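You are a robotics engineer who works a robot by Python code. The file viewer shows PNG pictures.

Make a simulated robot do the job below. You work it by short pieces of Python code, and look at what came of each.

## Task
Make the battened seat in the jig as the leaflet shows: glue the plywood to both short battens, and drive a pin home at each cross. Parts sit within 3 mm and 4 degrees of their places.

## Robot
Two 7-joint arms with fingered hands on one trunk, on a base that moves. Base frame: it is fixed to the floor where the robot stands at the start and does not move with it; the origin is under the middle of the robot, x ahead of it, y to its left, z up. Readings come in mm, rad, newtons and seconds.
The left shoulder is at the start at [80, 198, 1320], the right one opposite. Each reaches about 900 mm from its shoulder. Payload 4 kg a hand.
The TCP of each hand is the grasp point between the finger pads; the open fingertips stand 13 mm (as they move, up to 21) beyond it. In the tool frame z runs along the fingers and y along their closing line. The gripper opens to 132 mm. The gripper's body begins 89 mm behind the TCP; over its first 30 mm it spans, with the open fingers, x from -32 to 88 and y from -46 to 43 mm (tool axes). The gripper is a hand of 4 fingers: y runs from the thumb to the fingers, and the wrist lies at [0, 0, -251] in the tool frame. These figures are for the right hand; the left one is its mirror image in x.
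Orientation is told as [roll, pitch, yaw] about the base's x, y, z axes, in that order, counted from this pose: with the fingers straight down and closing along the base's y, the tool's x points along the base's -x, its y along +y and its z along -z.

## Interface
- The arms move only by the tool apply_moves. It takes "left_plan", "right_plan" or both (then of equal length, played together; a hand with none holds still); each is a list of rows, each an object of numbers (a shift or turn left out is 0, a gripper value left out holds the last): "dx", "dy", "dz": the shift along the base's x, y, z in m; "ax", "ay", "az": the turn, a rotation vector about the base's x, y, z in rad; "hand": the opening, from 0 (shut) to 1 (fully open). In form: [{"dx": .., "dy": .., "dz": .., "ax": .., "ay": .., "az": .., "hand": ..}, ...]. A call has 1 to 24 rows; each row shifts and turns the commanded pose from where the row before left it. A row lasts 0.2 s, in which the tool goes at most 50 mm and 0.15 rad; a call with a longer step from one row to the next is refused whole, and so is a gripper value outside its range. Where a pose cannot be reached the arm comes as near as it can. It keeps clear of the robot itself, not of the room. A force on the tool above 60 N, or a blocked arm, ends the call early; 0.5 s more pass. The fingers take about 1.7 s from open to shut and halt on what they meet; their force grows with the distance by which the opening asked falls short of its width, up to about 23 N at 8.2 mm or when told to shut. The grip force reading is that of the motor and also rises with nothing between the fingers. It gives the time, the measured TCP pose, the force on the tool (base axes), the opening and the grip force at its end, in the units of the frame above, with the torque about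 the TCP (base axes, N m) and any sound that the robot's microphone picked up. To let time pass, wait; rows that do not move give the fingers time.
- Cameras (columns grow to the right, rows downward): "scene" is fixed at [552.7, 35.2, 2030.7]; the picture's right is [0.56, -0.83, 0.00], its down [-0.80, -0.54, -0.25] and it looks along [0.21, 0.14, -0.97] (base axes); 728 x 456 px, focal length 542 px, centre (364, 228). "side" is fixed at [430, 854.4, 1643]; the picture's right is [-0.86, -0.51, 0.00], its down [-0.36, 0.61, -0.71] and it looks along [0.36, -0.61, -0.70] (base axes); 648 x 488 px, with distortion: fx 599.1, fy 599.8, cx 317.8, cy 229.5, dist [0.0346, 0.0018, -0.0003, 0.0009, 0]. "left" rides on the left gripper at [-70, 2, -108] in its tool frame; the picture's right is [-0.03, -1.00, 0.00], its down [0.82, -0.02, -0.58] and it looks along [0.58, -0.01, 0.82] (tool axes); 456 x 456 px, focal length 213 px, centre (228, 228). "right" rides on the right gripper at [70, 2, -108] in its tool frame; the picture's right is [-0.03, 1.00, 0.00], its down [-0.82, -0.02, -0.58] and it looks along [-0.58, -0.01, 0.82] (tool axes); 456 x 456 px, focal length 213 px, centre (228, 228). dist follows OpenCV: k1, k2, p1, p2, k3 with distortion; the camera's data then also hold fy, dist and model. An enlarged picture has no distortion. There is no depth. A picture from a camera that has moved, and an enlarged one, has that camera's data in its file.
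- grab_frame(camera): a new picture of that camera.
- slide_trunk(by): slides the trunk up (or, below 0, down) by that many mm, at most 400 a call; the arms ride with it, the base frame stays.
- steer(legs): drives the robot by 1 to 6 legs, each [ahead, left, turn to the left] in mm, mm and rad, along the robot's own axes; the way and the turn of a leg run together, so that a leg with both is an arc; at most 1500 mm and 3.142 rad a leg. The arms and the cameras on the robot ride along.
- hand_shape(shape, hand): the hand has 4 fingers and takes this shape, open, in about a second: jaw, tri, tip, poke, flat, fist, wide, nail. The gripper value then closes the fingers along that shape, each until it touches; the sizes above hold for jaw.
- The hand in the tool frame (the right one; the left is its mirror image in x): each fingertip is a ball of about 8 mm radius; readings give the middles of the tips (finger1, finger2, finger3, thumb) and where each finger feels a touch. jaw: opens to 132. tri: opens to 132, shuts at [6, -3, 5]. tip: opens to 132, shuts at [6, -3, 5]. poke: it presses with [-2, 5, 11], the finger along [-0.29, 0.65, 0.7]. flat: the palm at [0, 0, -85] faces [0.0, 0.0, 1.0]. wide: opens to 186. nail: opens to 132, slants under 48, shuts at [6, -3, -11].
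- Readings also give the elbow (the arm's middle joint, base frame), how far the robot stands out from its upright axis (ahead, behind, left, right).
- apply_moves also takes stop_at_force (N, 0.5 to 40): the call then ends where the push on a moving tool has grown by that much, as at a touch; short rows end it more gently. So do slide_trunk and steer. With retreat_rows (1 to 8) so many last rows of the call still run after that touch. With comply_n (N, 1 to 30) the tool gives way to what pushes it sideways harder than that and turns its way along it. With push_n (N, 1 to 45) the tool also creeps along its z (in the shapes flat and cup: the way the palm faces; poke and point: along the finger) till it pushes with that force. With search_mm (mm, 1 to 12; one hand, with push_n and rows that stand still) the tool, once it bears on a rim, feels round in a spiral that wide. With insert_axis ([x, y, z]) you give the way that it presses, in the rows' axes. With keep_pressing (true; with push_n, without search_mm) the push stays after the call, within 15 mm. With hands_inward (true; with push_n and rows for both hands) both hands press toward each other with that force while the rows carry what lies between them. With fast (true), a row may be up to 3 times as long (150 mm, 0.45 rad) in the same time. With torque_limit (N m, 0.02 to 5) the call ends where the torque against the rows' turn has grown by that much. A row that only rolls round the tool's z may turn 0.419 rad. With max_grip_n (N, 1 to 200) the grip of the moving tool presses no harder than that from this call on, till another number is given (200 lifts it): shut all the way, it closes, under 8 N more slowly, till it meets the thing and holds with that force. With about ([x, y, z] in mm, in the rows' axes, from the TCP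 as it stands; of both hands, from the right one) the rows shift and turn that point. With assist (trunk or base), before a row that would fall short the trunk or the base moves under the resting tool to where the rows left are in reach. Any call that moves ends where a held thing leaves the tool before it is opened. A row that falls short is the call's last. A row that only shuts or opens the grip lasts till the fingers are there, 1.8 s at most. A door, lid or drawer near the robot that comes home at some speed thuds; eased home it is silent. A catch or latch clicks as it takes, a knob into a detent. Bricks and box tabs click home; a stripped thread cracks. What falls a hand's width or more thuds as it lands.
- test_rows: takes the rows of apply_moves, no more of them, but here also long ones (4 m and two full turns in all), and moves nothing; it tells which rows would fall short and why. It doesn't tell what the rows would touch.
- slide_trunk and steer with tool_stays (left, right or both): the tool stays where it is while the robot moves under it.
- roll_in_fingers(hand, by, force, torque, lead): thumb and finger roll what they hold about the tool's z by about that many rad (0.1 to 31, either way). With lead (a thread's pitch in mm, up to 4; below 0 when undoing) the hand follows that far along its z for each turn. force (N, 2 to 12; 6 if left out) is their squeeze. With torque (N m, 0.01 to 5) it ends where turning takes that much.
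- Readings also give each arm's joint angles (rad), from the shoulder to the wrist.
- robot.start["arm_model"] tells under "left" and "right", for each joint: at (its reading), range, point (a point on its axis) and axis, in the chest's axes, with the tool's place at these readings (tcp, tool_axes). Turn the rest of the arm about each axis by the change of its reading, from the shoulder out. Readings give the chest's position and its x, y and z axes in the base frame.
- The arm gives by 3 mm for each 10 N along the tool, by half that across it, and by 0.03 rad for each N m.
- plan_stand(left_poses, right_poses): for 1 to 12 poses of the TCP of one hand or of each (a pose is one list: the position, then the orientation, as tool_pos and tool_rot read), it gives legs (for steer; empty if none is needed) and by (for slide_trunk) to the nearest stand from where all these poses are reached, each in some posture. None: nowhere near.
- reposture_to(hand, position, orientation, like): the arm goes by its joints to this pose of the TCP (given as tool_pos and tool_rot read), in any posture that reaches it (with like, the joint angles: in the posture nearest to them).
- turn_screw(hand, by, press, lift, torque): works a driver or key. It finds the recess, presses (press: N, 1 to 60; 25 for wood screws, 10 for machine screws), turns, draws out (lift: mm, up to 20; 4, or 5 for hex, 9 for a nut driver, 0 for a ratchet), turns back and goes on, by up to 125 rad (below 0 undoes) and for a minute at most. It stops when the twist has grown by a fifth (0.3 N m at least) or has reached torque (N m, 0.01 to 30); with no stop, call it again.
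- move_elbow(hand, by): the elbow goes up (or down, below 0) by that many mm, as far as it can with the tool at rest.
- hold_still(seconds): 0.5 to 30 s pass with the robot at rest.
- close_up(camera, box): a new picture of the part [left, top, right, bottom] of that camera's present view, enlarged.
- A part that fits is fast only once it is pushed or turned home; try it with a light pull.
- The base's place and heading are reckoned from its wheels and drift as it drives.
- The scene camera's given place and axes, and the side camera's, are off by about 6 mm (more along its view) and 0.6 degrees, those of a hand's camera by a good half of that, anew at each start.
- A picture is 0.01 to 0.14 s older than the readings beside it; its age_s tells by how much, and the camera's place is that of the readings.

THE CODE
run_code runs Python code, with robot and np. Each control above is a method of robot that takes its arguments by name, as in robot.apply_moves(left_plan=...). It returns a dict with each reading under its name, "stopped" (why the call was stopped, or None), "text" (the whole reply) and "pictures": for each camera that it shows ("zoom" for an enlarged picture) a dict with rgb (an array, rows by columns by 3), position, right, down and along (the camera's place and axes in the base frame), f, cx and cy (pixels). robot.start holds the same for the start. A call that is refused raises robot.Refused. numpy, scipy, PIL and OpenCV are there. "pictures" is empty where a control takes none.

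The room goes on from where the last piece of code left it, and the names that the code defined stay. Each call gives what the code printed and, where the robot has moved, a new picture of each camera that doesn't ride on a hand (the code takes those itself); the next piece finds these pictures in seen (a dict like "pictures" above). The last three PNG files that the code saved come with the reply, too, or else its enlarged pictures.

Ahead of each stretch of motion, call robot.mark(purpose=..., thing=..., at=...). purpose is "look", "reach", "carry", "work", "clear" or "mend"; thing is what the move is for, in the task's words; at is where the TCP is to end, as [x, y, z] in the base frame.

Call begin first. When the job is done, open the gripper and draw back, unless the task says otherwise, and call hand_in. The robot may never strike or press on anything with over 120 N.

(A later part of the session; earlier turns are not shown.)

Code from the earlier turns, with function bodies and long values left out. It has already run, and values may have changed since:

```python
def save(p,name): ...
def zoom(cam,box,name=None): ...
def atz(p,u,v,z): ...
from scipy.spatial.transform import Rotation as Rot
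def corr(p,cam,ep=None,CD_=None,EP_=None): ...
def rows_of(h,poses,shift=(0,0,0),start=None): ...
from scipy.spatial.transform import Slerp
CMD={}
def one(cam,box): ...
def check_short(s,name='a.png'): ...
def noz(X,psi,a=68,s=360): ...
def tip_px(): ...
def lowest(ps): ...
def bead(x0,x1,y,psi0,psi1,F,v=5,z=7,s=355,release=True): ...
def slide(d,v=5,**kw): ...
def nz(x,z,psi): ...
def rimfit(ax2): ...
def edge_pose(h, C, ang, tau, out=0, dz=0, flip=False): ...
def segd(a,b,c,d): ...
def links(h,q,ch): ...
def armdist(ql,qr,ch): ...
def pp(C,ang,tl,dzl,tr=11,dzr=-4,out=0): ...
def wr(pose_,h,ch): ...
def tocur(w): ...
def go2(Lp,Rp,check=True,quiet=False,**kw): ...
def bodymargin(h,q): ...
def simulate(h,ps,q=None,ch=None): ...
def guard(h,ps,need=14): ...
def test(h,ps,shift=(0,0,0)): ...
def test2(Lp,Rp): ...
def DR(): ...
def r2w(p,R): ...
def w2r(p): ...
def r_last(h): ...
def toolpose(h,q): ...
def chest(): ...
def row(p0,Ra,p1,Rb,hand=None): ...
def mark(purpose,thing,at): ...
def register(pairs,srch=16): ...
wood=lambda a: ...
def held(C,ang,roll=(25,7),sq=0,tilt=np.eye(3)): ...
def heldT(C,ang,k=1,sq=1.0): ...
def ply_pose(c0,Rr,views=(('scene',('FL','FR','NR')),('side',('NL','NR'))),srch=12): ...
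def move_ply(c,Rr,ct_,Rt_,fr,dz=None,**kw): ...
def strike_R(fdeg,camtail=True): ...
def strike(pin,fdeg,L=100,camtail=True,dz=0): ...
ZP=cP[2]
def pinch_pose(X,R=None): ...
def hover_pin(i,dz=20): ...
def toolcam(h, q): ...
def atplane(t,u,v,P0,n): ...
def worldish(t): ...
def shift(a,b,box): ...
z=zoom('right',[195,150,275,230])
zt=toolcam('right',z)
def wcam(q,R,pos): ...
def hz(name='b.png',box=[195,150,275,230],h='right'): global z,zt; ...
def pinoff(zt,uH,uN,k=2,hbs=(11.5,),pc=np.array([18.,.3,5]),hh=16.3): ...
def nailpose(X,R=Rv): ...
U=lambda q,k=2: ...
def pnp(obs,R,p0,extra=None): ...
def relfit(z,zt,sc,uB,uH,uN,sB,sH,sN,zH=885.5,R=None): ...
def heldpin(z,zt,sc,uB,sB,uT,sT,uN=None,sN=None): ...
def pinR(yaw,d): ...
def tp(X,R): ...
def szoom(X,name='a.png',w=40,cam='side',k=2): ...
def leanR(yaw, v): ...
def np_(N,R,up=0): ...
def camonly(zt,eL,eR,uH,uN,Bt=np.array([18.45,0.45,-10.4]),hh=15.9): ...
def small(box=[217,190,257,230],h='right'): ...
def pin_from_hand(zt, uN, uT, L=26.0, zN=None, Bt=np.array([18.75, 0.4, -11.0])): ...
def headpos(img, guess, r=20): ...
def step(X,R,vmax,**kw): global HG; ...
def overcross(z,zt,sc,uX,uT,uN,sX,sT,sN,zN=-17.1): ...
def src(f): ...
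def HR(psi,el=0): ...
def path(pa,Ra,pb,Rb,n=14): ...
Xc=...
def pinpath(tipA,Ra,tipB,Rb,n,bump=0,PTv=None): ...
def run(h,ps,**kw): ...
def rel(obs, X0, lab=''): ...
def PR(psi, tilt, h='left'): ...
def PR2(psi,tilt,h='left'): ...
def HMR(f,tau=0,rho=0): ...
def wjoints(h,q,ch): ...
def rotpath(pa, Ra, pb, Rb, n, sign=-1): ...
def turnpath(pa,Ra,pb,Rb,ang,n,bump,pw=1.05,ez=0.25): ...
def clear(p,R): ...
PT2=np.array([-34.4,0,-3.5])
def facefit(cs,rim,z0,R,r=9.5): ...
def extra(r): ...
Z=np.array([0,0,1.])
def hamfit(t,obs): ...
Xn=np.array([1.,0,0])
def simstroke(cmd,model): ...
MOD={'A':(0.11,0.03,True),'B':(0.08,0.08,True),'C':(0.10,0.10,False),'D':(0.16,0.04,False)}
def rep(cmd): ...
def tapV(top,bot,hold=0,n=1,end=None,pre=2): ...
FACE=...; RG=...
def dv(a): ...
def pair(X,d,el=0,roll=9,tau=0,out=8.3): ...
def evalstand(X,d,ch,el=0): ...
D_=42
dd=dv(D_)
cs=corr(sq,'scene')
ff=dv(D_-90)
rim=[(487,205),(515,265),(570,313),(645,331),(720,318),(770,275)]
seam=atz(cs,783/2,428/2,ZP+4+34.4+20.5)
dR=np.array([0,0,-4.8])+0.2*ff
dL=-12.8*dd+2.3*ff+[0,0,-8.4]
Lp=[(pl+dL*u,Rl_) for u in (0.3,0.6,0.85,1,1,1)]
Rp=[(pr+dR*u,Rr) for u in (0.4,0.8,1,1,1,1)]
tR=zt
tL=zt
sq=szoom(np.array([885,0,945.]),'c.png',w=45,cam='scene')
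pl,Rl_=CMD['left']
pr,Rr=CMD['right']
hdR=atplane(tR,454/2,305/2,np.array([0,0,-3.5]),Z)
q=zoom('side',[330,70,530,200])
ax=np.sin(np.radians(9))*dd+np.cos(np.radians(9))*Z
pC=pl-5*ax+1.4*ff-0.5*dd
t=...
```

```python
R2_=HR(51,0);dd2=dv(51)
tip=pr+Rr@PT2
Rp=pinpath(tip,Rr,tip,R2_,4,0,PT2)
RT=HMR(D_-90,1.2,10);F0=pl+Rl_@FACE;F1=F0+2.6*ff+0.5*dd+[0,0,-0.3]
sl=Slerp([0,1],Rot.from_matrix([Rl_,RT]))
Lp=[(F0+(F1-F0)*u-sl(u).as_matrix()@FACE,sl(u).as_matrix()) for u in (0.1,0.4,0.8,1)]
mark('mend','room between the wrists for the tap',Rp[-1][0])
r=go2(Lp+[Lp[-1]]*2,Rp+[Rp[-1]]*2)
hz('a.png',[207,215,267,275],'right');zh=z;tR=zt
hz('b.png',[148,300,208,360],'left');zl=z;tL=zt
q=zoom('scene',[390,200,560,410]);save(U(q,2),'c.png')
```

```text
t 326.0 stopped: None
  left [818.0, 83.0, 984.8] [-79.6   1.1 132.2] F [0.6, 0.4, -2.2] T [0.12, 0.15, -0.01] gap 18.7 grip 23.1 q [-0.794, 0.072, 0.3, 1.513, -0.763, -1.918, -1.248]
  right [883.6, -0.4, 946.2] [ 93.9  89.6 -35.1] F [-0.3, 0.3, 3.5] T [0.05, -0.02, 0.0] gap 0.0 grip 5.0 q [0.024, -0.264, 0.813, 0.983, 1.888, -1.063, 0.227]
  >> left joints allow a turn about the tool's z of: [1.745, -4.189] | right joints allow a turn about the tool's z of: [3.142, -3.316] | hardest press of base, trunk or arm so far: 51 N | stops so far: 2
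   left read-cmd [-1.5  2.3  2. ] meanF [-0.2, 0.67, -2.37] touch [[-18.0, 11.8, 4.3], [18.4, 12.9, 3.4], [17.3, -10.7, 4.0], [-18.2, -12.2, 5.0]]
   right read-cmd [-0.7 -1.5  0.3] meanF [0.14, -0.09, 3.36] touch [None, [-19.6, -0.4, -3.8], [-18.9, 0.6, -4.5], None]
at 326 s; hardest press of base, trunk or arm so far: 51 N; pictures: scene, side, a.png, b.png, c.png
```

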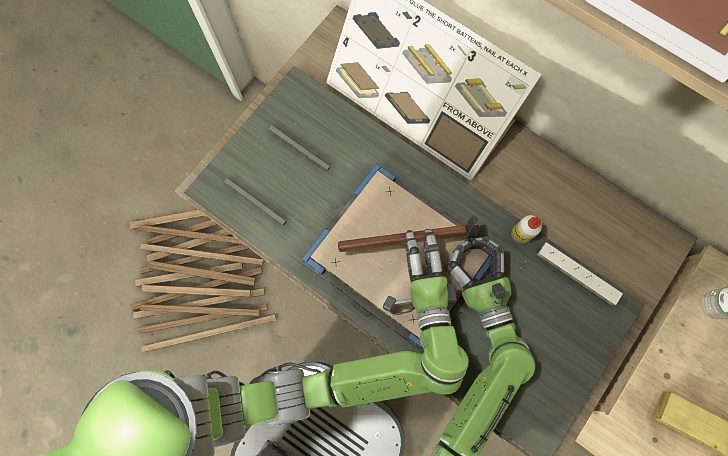

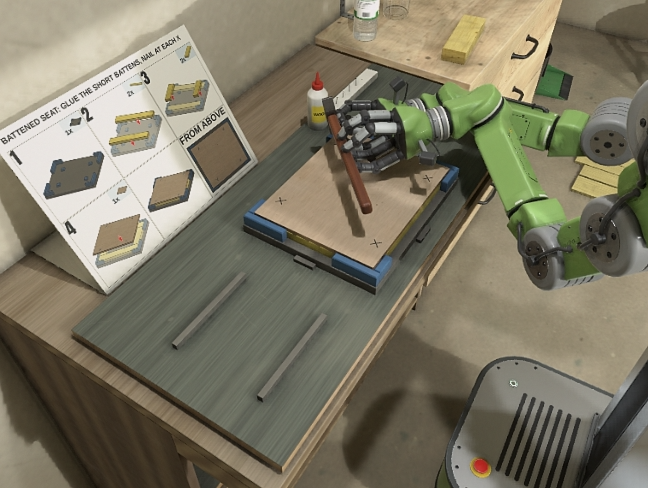

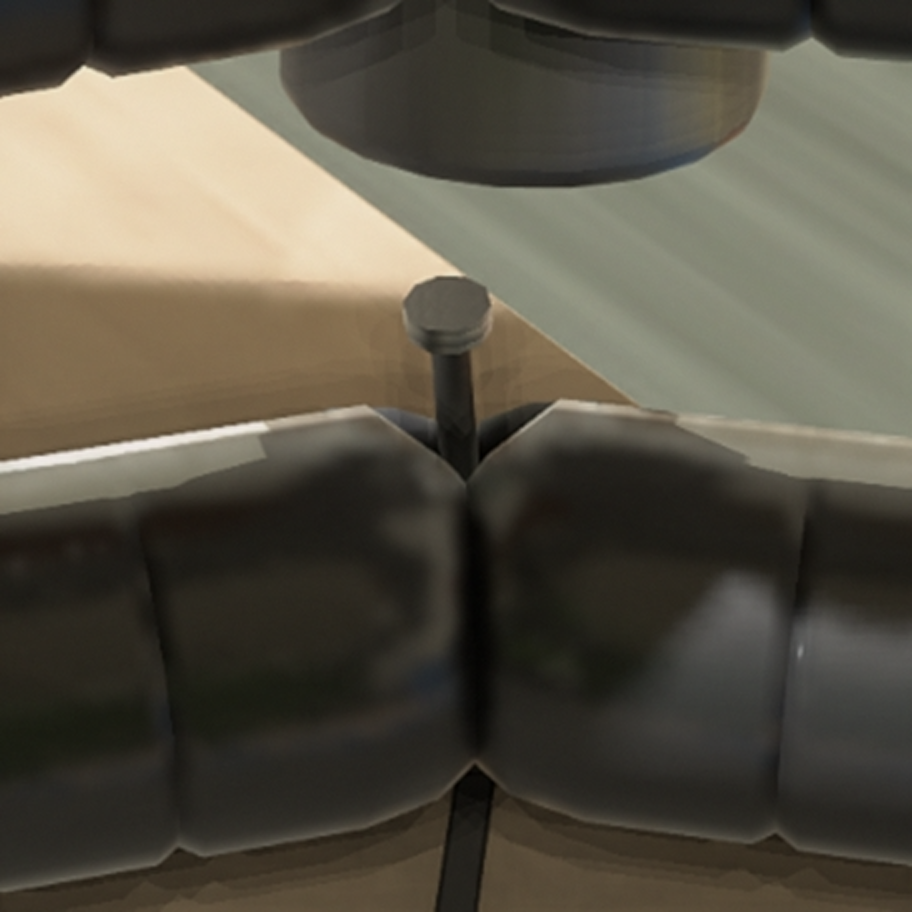

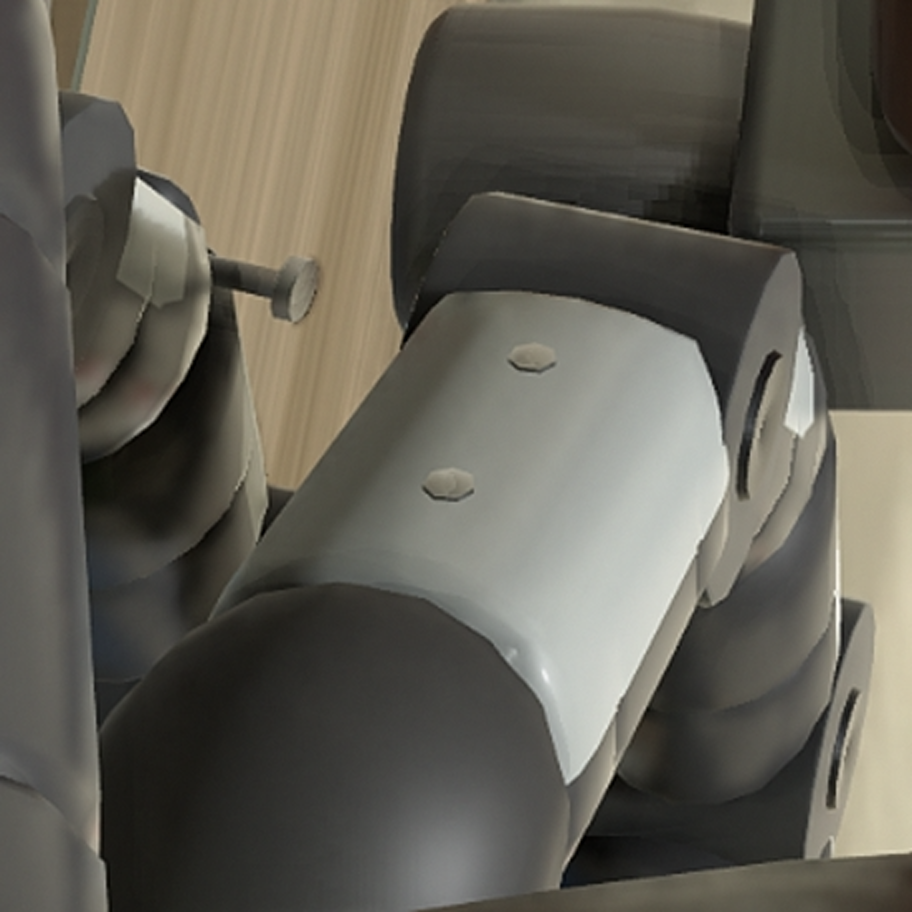

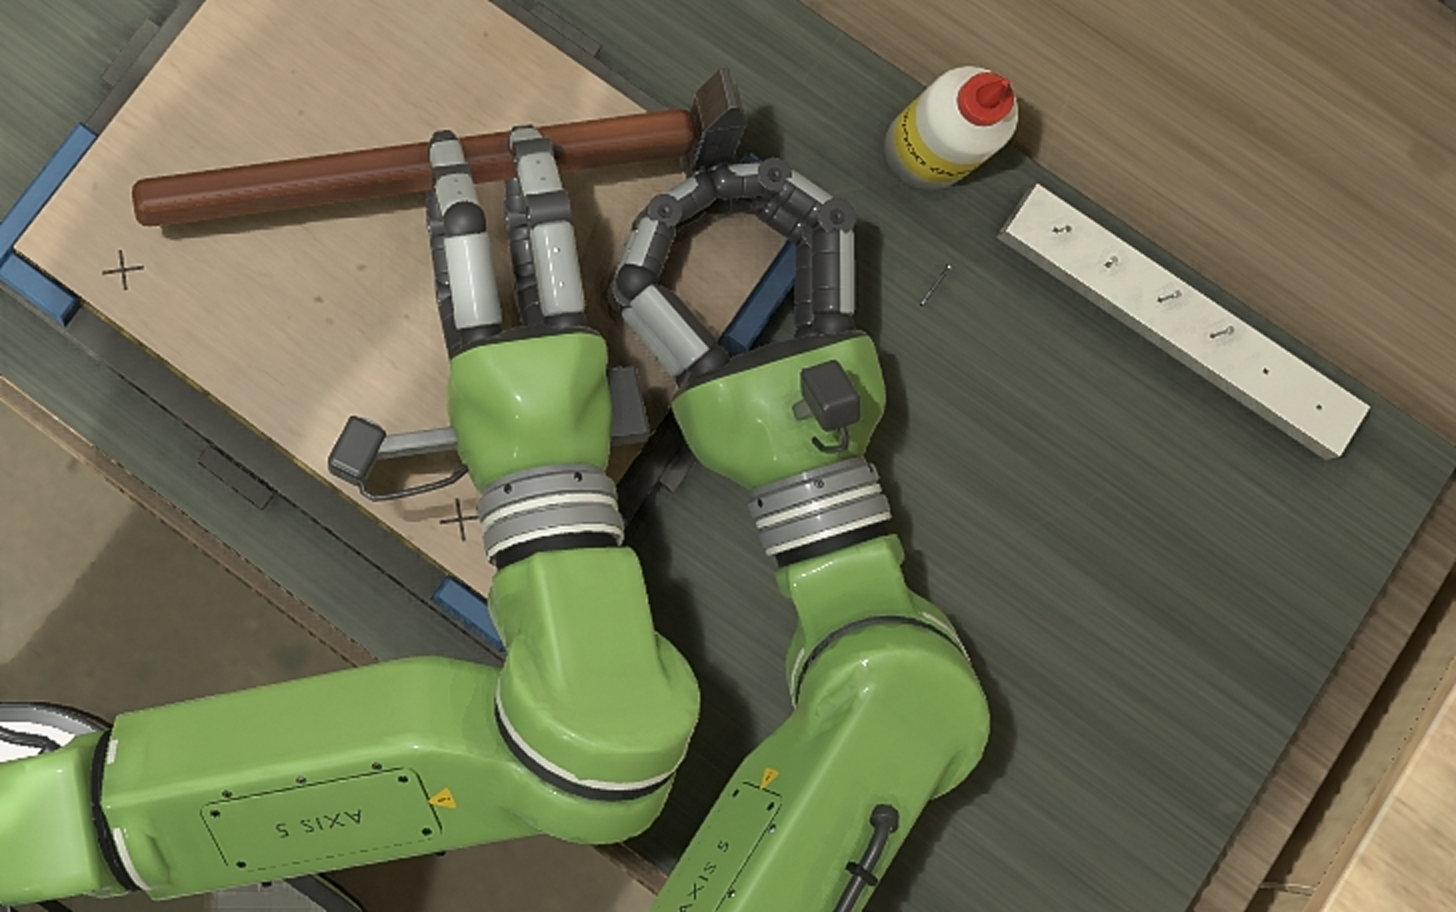

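```python
pl,Rl_=CMD['left'];pr,Rr=CMD['right'];ff2=dv(51-90)
a=atplane(tL,430/2,8/2,np.array([108.2,0,0]),Xn);print('face top edge z',a[2]-9.5/np.cos(np.radians(58))*np.cos(np.radians(58)),a, atplane(tL,392/2,240/2,np.array([100.2,0,0]),Xn))
FACEn=FACE+np.array([0,0.2,-0.45])
for xx in (105,106,107): 
    P=atplane(tL,304/2,289/2,np.array([xx,0,0]),Xn);W=Rl_@(FACEn-P);print('face-head: out %.1f lat %.1f up %.1f'%(W@dd2,W@ff2,W[2]))
hdR=atplane(tR,448/2,303/2,np.array([0,0,-3.5]),Z)
for zz in (-5,-4,-3):
    P=atplane(tR,530/2,187/2,np.array([0,0,zz]),Z);W=Rr@(P-hdR);print('rim: out %.1f up %.1f lat %.1f'%(W@dd2,W[2],W@ff2))
```

```text
face top edge z 7.249226877755092 [108.2         45.06965993  16.74922688] [100.2         42.28701597  -4.42807897]
face-head: out 10.2 lat 4.8 up 2.9
face-head: out 9.8 lat 3.7 up 3.3
face-head: out 9.4 lat 2.6 up 3.6
rim: out -1.5 up 6.5 lat 3.1
rim: out -0.5 up 5.8 lat 3.2
rim: out 0.5 up 5.1 lat 3.2
at 326 s; hardest press of base, trunk or arm so far: 51 N; pictures: none, as the robot has not moved
```

```python
ax=np.sin(np.radians(10))*dv(44)+np.cos(np.radians(10))*Z
pC=pl-4.9*ax-0.3*dd2-1.4*ff2
mark('work','tap the pin at the far right cross',pC)
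r=tapV(71.5,-78)
hz('a.png',[207,215,267,275],'right');zh=z;tR=zt
hz('b.png',[168,270,288,360],'left');zl=z;tL=zt
sq=szoom(np.array([880,-5,930.]),'c.png',w=40,cam='side')
```

```text
t 328.0 stopped: None
  left [825.1, 91.1, 1052.0] [-79.9   1.1 132.1] F [-0.1, -0.3, -2.1] T [0.12, 0.17, -0.03] gap 18.4 grip 22.8 q [-0.771, 0.063, 0.424, 1.581, -0.75, -1.937, -1.422]
  >> left joints allow a turn about the tool's z of: [1.571, -4.363] | hardest press of base, trunk or arm so far: 51 N | stops so far: 2
 tips [[-17.8, 15.2, 4.8], [17.8, 15.0, 3.0], [17.6, -17.7, 4.5], [-18.1, -18.6, 5.0]] touch [[-18.0, 10.8, 5.0], [18.6, 11.0, 2.6], [18.1, -13.6, 4.5], [-18.3, -12.9, 4.7]] meanF [0.18, 0.14, -1.61]
right [0.07, -0.06, 0.04] [None, [-18.6, 0.2, -4.2], [-17.0, 0.5, -4.4], None] ['t: 328.0', 'hardest press of base, trunk or arm so far: 51 N', 'stops so far: 2']
at 328 s; hardest press of base, trunk or arm so far: 51 N; pictures: scene, side, a.png, b.png, c.png
```

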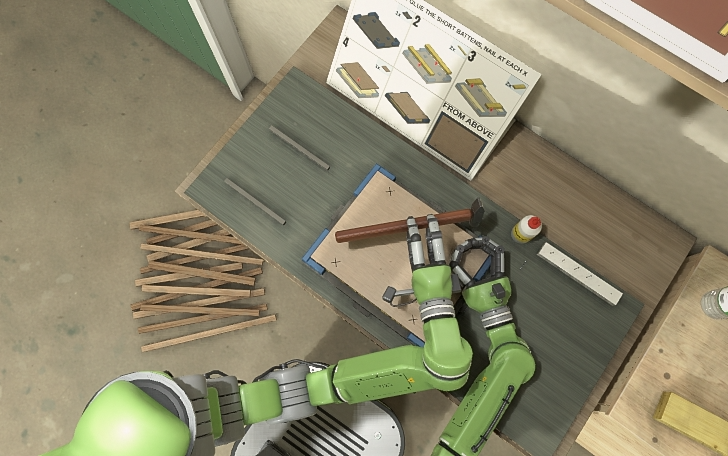

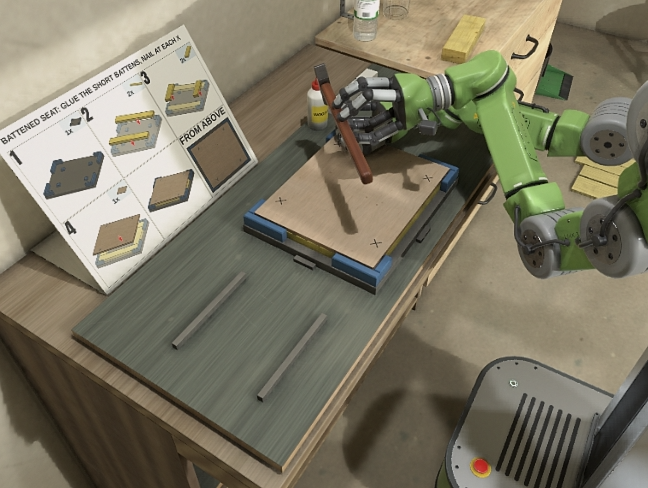

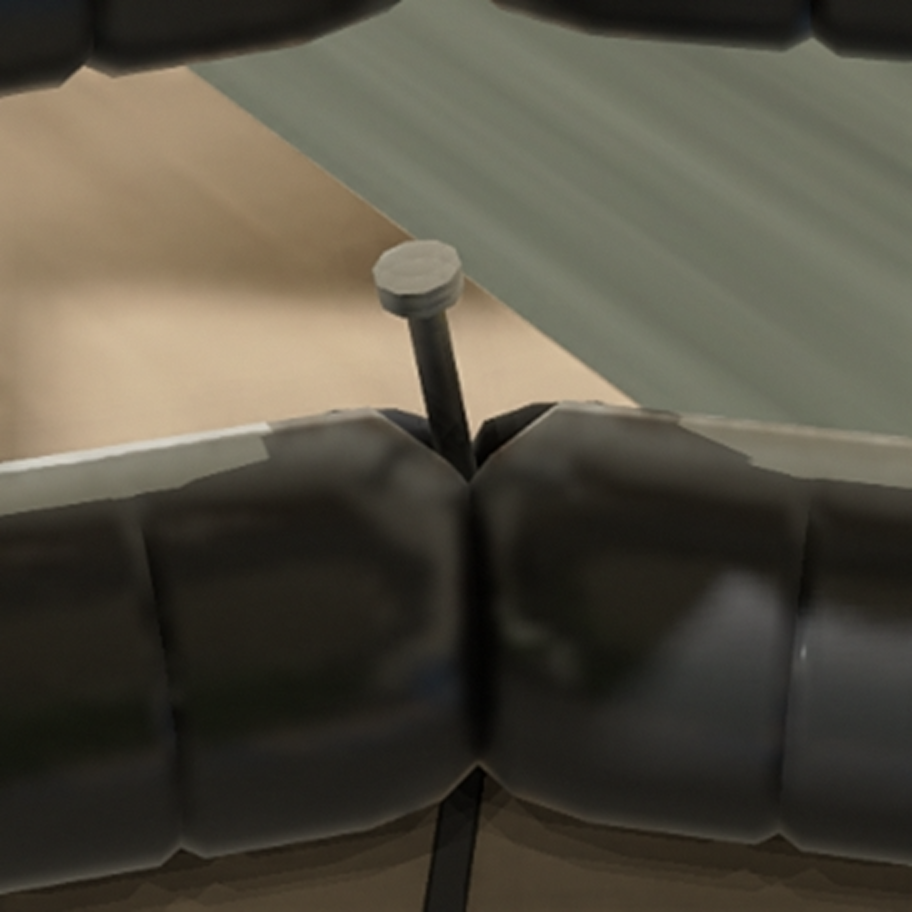

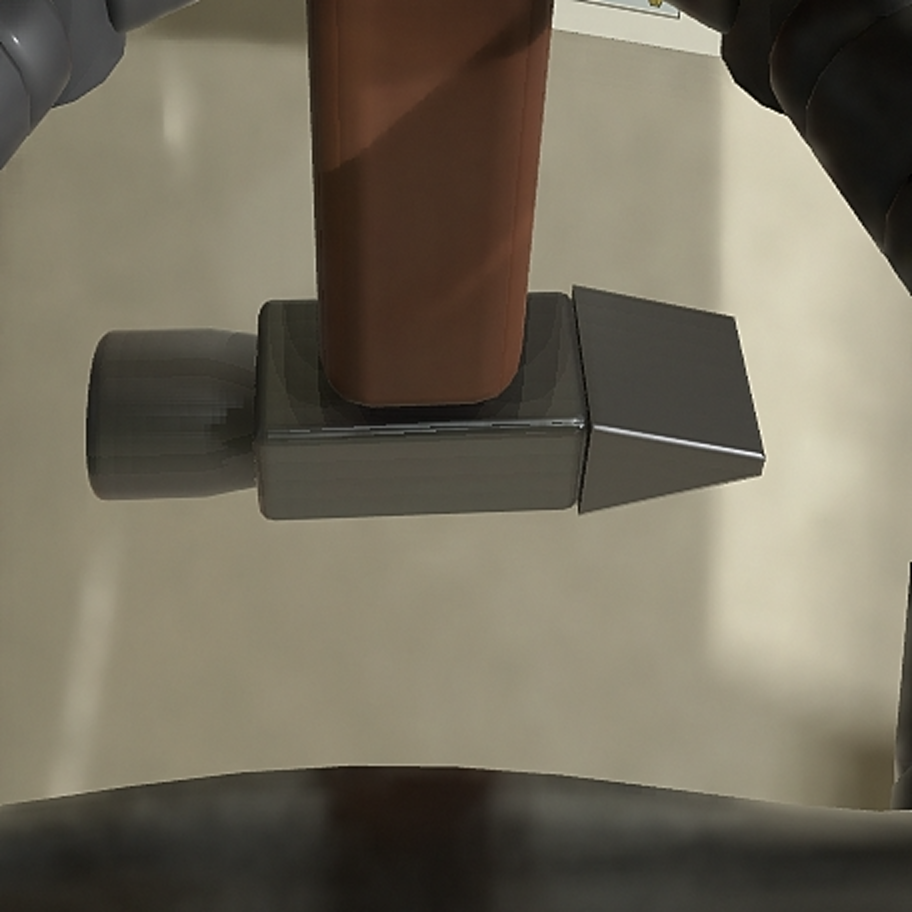

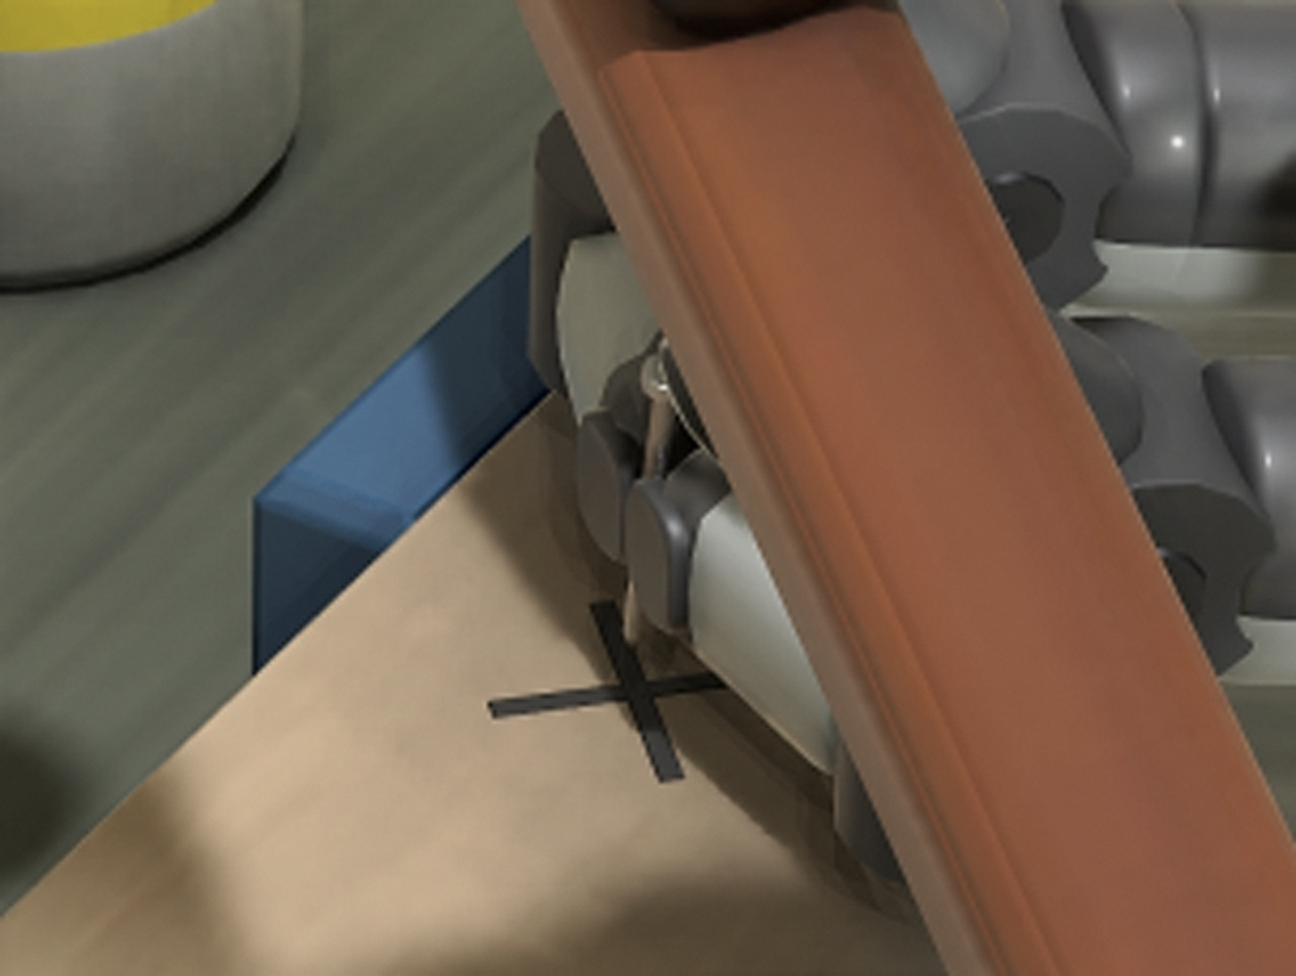

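```python
FACE,RG=hamfit(tL,{'pb_hb':(573,286),'pb_ht':(594,427),'pb_ot':(580,514),'pt_hb':(735,317),'pt_ht':(765,459),'pt_ot':(762,475),'bl_ht':(268,436)})
hdR=atplane(tR,417/2,266/2,np.array([0,0,-3.5]),Z);sh=atplane(tR,452/2,450/2,np.array([0,0,-3.5]),Z);print(hdR,sh,np.degrees(np.arctan2((hdR-sh)[1],(hdR-sh)[0])))
print(rel([(corr(zh,'right'),(466,780),(417,266)),(corr(sq,'side'),(637,692),(662,372))],Xc['FR'],'head')@np.array([dd2,ff2,Z]).T)
for c in ([25,-25,25],[25,-35,100],[25,-45,105],[20,-30,120],[15,-25,120],[10,-20,100],[25,-20,-20,100],[20,-12,-12,40],[30,-40,110],[40,-50,100]): rep(c)
```

```text
rot deg [-2.09 -3.45  0.01] shift [ 0.68 -0.75  0.62] res 3.0 face [110.1  38.9   8.4]
[-6.10400958 -1.12740271 -3.5       ] [-15.46244603   0.15408589  -3.5       ] -7.797249210364734
head rel [-1.65  1.22 27.44] res [0.22, 0.22]
[-0.08878791 -2.05048671 27.44026349]
[25, -25, 25] {'A': '-7/0.18', 'B': '-6/0.15', 'C': '-3/0.10', 'D': '-3/0.11'}
[25, -35, 100] {'A': '-9/0.23', 'B': '-7/0.21', 'C': '-4/0.19', 'D': '-5/0.19'}
[25, -45, 105] {'A': '-15/0.26', 'B': '-13/0.25', 'C': '-9/0.23', 'D': '-10/0.24'}
[20, -30, 120] {'A': '-8/0.19', 'B': '-5/0.17', 'C': '-3/0.16', 'D': '-5/0.16'}
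[15, -25, 120] {'A': '-7/0.15', 'B': '-5/0.14', 'C': '-3/0.13', 'D': '-4/0.13'}
[10, -20, 100] {'A': '-6/0.11', 'B': '-5/0.11', 'C': '-4/0.10', 'D': '-5/0.10'}
[25, -20, -20, 100] {'A': '-16/0.16', 'B': '-15/0.15', 'C': '-14/0.13', 'D': '-13/0.12'}
[20, -12, -12, 40] {'A': '-9/0.10', 'B': '-9/0.10', 'C': '-8/0.08', 'D': '-7/0.07'}
[30, -40, 110] {'A': '-10/0.27', 'B': '-8/0.23', 'C': '-4/0.22', 'D': '-5/0.22'}
[40, -50, 100] {'A': '-14/0.35', 'B': '-11/0.30', 'C': '-5/0.26', 'D': '-6/0.28'}
at 328 s; hardest press of base, trunk or arm so far: 51 N; pictures: none, as the robot has not moved
```

```python
pl,Rl_=CMD['left'];pr,Rr=CMD['right']
FACEold=FACEn
headL=pC+RT@FACEold-8.4*dd2-1.5*ff2+[0,0,1.25]   # head (upright, on the cross) in the left hand's own frame
print(headL,Xc['FR']+[0,0,26.2])
RT=HMR(46-90,0,11.5)@RG.T
ax=np.sin(np.radians(11.5))*dv(46)+np.cos(np.radians(11.5))*Z
hd=headL-2.05*ff2+[0,0,1.25+3]
F1=hd+8.6*dd2-1.2*Z+4*ax-0.5*ff2
F0=pl+Rl_@FACE;sl=Slerp([0,1],Rot.from_matrix([Rl_,RT]))
Lp=[];Rp=[]
for u in (0.25,0.55,0.78,0.92,1,1,1):
    R=sl(min(1,u*1.5)).as_matrix();Lp.append((F0+(F1-F0)*u+3*dd2*np.sin(np.pi*u)-R@FACE,R));Rp.append((pr+[0,0,3*min(1,u*2)],Rr))
mark('mend','pin upright in the nails',Lp[-1][0])
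r=go2(Lp,Rp)
hz('a.png',[207,210,267,270],'right');zh=z;tR=zt
hz('b.png',[148,295,208,355],'left');zl=z;tL=zt
```

```text
[879.99346248 -10.40031029 938.00646875] [880.2         -4.4        939.70080869]
t 329.6 stopped: None
  left [807.9, 83.1, 984.7] [-80.6   0.8 132.5] F [0.8, 1.0, -2.5] T [0.09, 0.08, 0.02] gap 18.4 grip 22.6 q [-0.812, 0.037, 0.34, 1.497, -0.771, -1.948, -1.222]
  right [885.4, 0.5, 949.0] [ 85.8  89.5 -43.3] F [0.0, -0.1, -0.7] T [0.0, -0.01, 0.0] gap 0.0 grip 5.5 q [0.024, -0.265, 0.82, 0.986, 1.881, -1.061, 0.236]
  >> left joints allow a turn about the tool's z of: [1.745, -4.189] | right joints allow a turn about the tool's z of: [3.142, -3.316] | hardest press of base, trunk or arm so far: 51 N | stops so far: 2
   left read-cmd [-2.6  1.3  1.2] meanF [0.12, -0.03, -2.82] touch [[-17.5, 10.2, 4.4], [17.8, 10.7, 2.8], [19.3, -12.5, 4.9], [-17.9, -12.1, 5.3]]
   right read-cmd [ 1.1 -0.6  0.1] meanF [0.07, 0.2, -0.27] touch [None, [-18.5, 0.5, -4.0], [-16.8, -0.2, -3.1], None]
at 330 s; hardest press of base, trunk or arm so far: 51 N; pictures: scene, side, a.png, b.png
```

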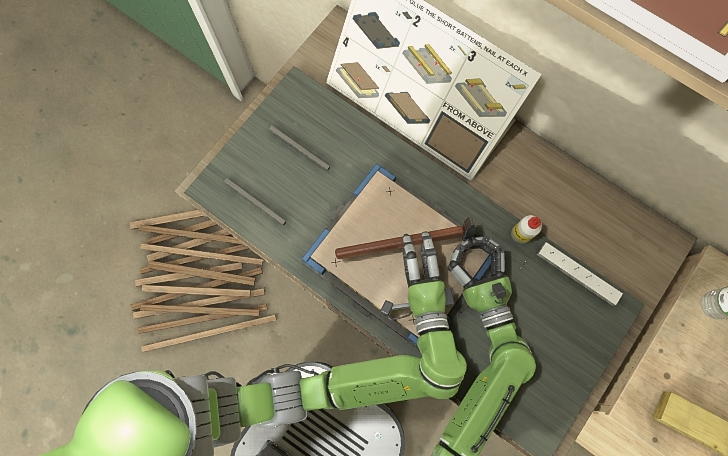

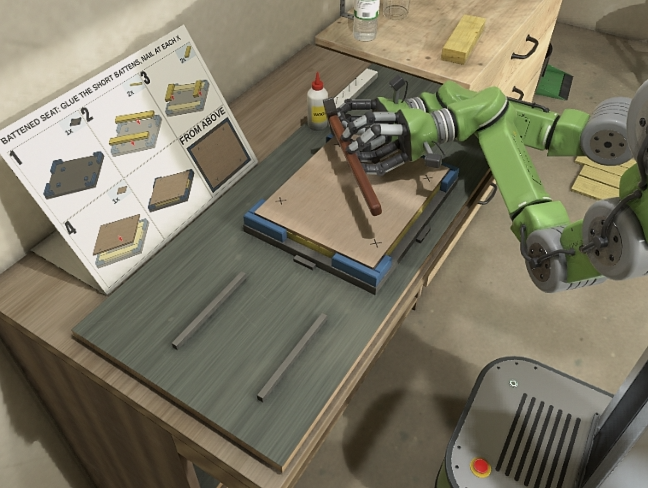

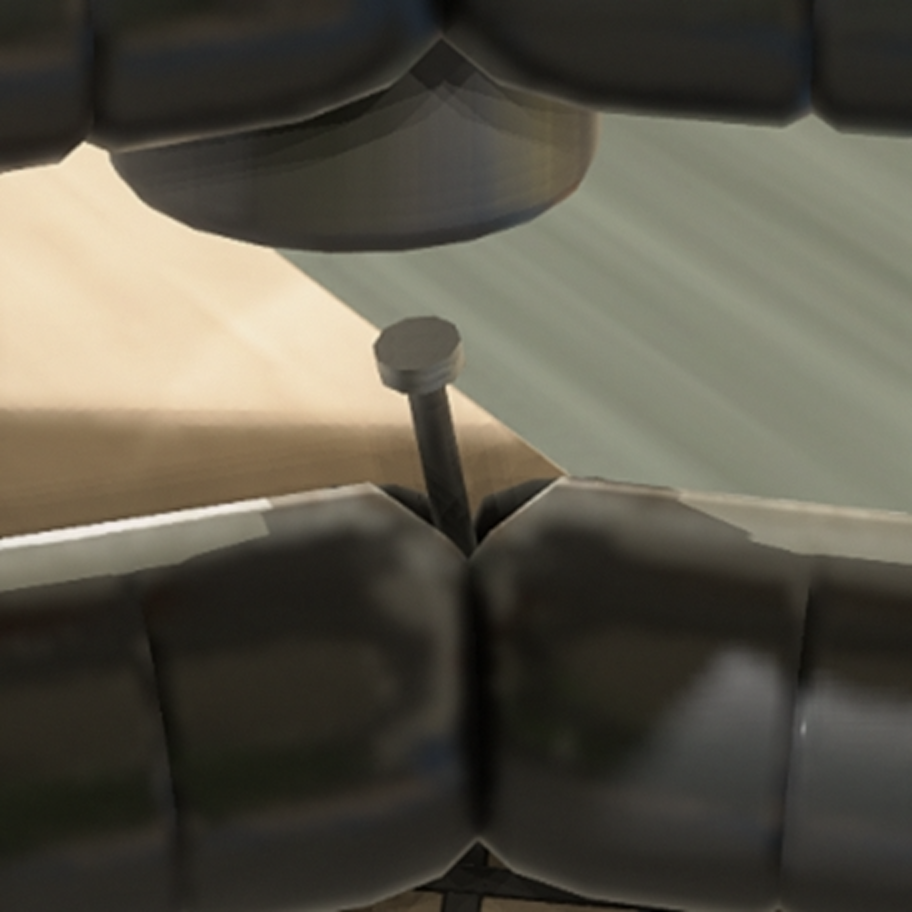

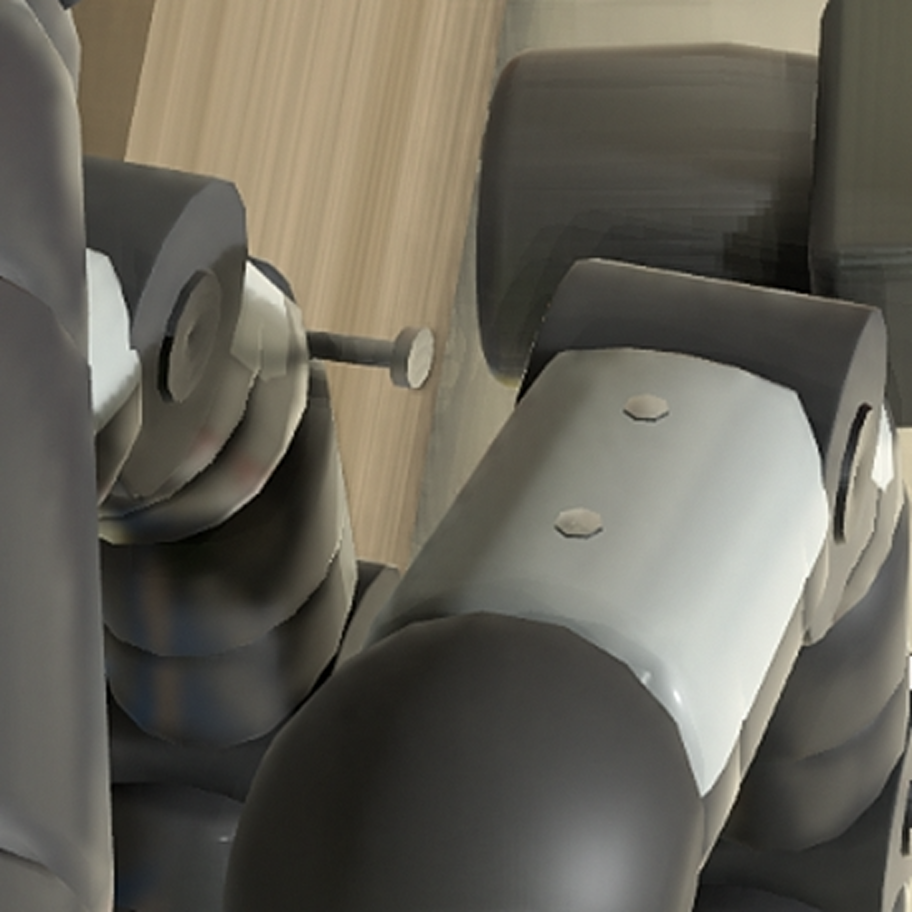

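```python
print(CMD)
pr=robot.grab_frame(camera='right'); pl=robot.grab_frame(camera='left'); ps=robot.grab_frame(camera='side')
from PIL import Image
Image.fromarray(pr['pictures']['right']['rgb']).resize((912,912),Image.LANCZOS).save('r.png')
Image.fromarray(pl['pictures']['left']['rgb']).resize((912,912),Image.LANCZOS).save('l.png')
Image.fromarray(ps['pictures']['side']['rgb']).resize((1296,976),Image.LANCZOS).save('s.png')
print(pr['text'])
```

```text
{'left': (array([807.70061705,  78.45111872, 983.50317923]), array([[ 0.67696833, -0.11270083,  0.72733239],
       [-0.73592778, -0.11860972,  0.66658985],
       [ 0.01114347, -0.98652433, -0.1632347 ]])), 'right': (array([881.65133287,  -2.10842713, 948.94074001]), array([[ 0.        ,  0.77714596,  0.62932039],
       [ 0.        , -0.62932039,  0.77714596],
       [ 1.        ,  0.        , -0.        ]]))}
taken
at 330 s; hardest press of base, trunk or arm so far: 51 N; pictures: r.png, l.png, s.png
```

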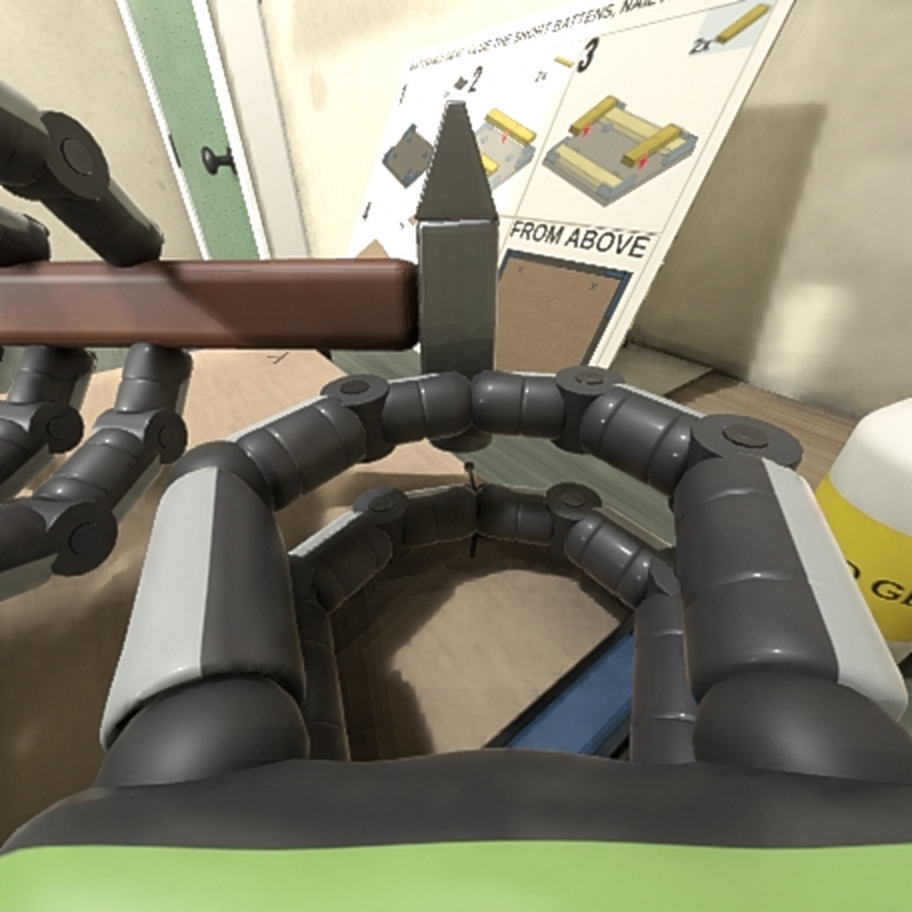

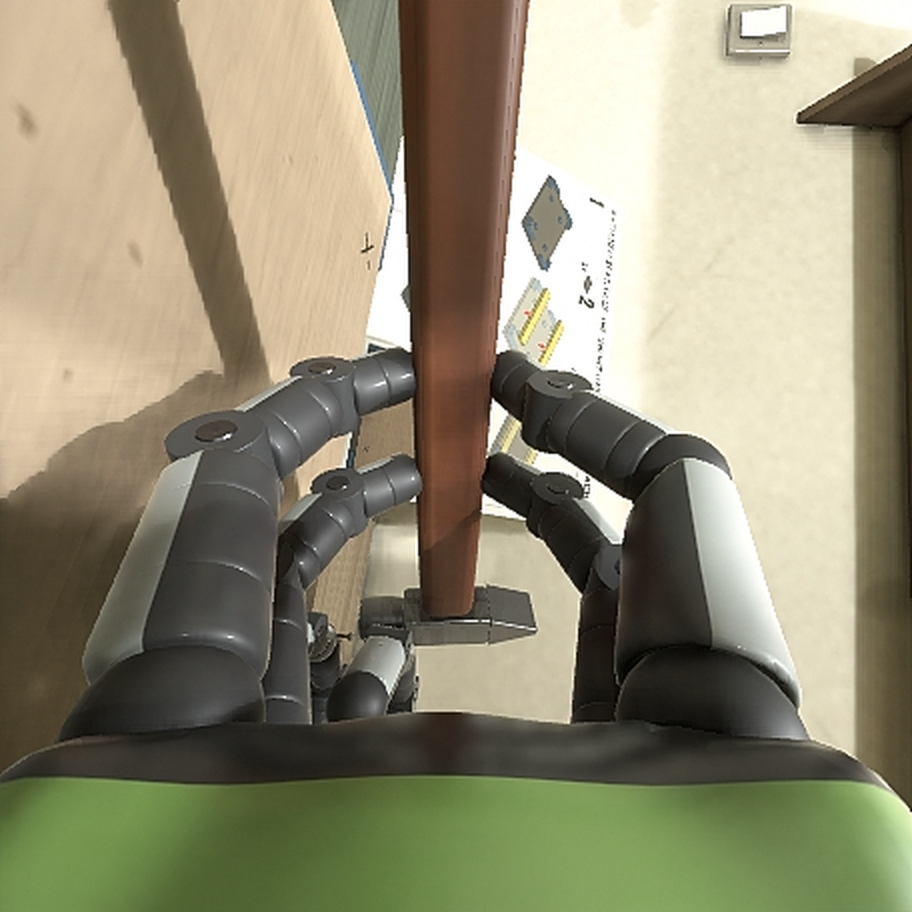

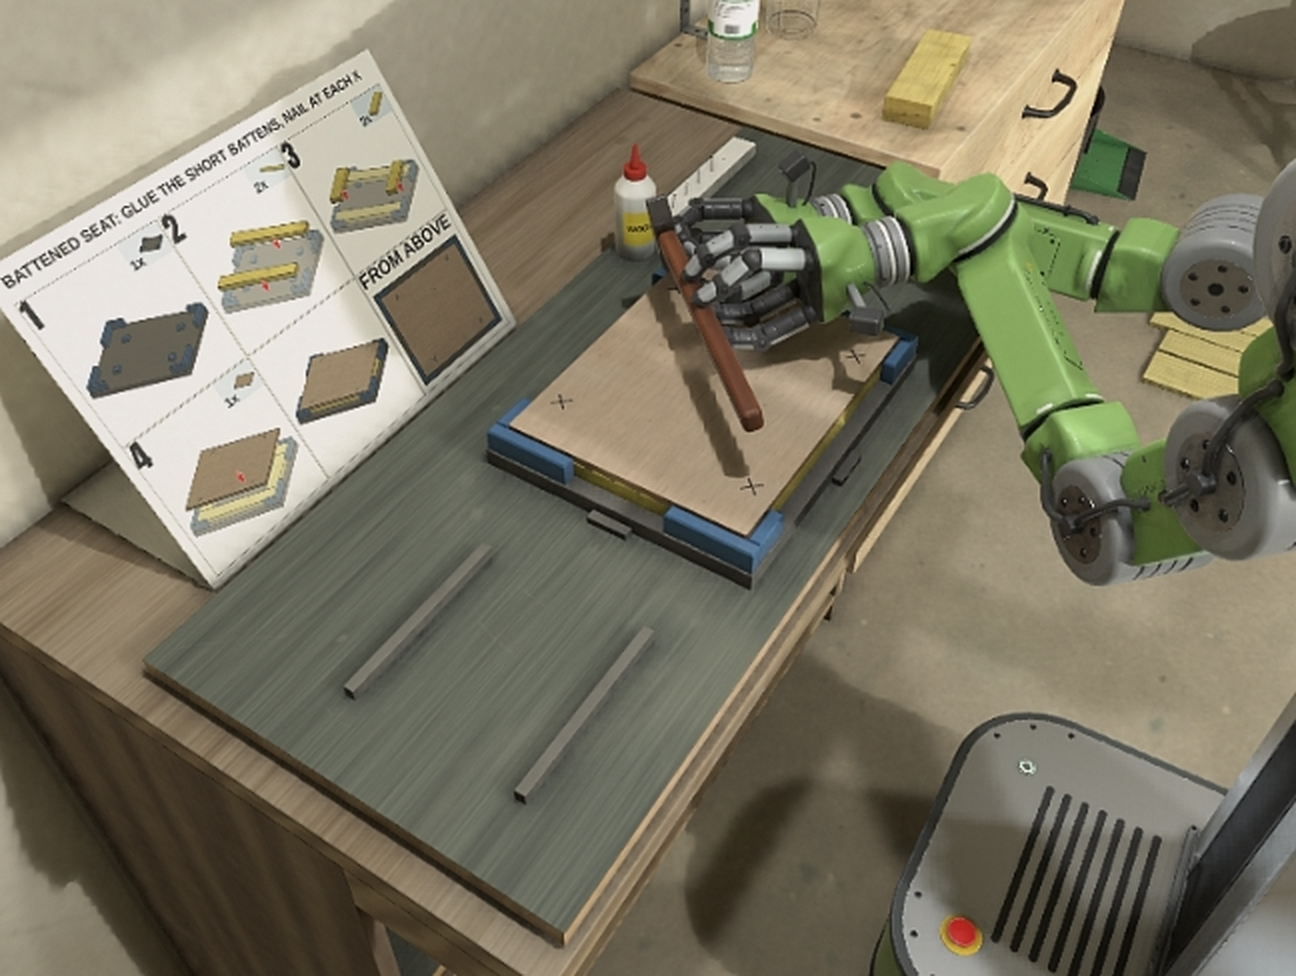

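```python
hz('b.png',[207,210,267,290],'right');zR,tR=z,zt
hz('a.png',[148,295,208,355],'left');zL,tL=z,zt
print(zR['rgb'].shape,zL['rgb'].shape)
print(MOD, pC, ax, FACE, CMD['left'][0]+CMD['left'][1]@FACE, CMD['right'][0]+CMD['right'][1]@np.array([-6.1,0,-3.5]))
```

```text
(456, 456, 3) (456, 456, 3)
{'A': (0.11, 0.03, True), 'B': (0.08, 0.08, True), 'C': (0.1, 0.1, False), 'D': (0.16, 0.04, False)} [814.78165803  77.46332901 978.0117606 ] [0.1384926  0.14341329 0.9799247 ] [110.07449235  38.89886422   8.44763417] [883.97786606  -1.53843486 944.97616757] [879.4487115   -4.82843799 942.84074001]
at 330 s; hardest press of base, trunk or arm so far: 51 N; pictures: b.png, a.png
```

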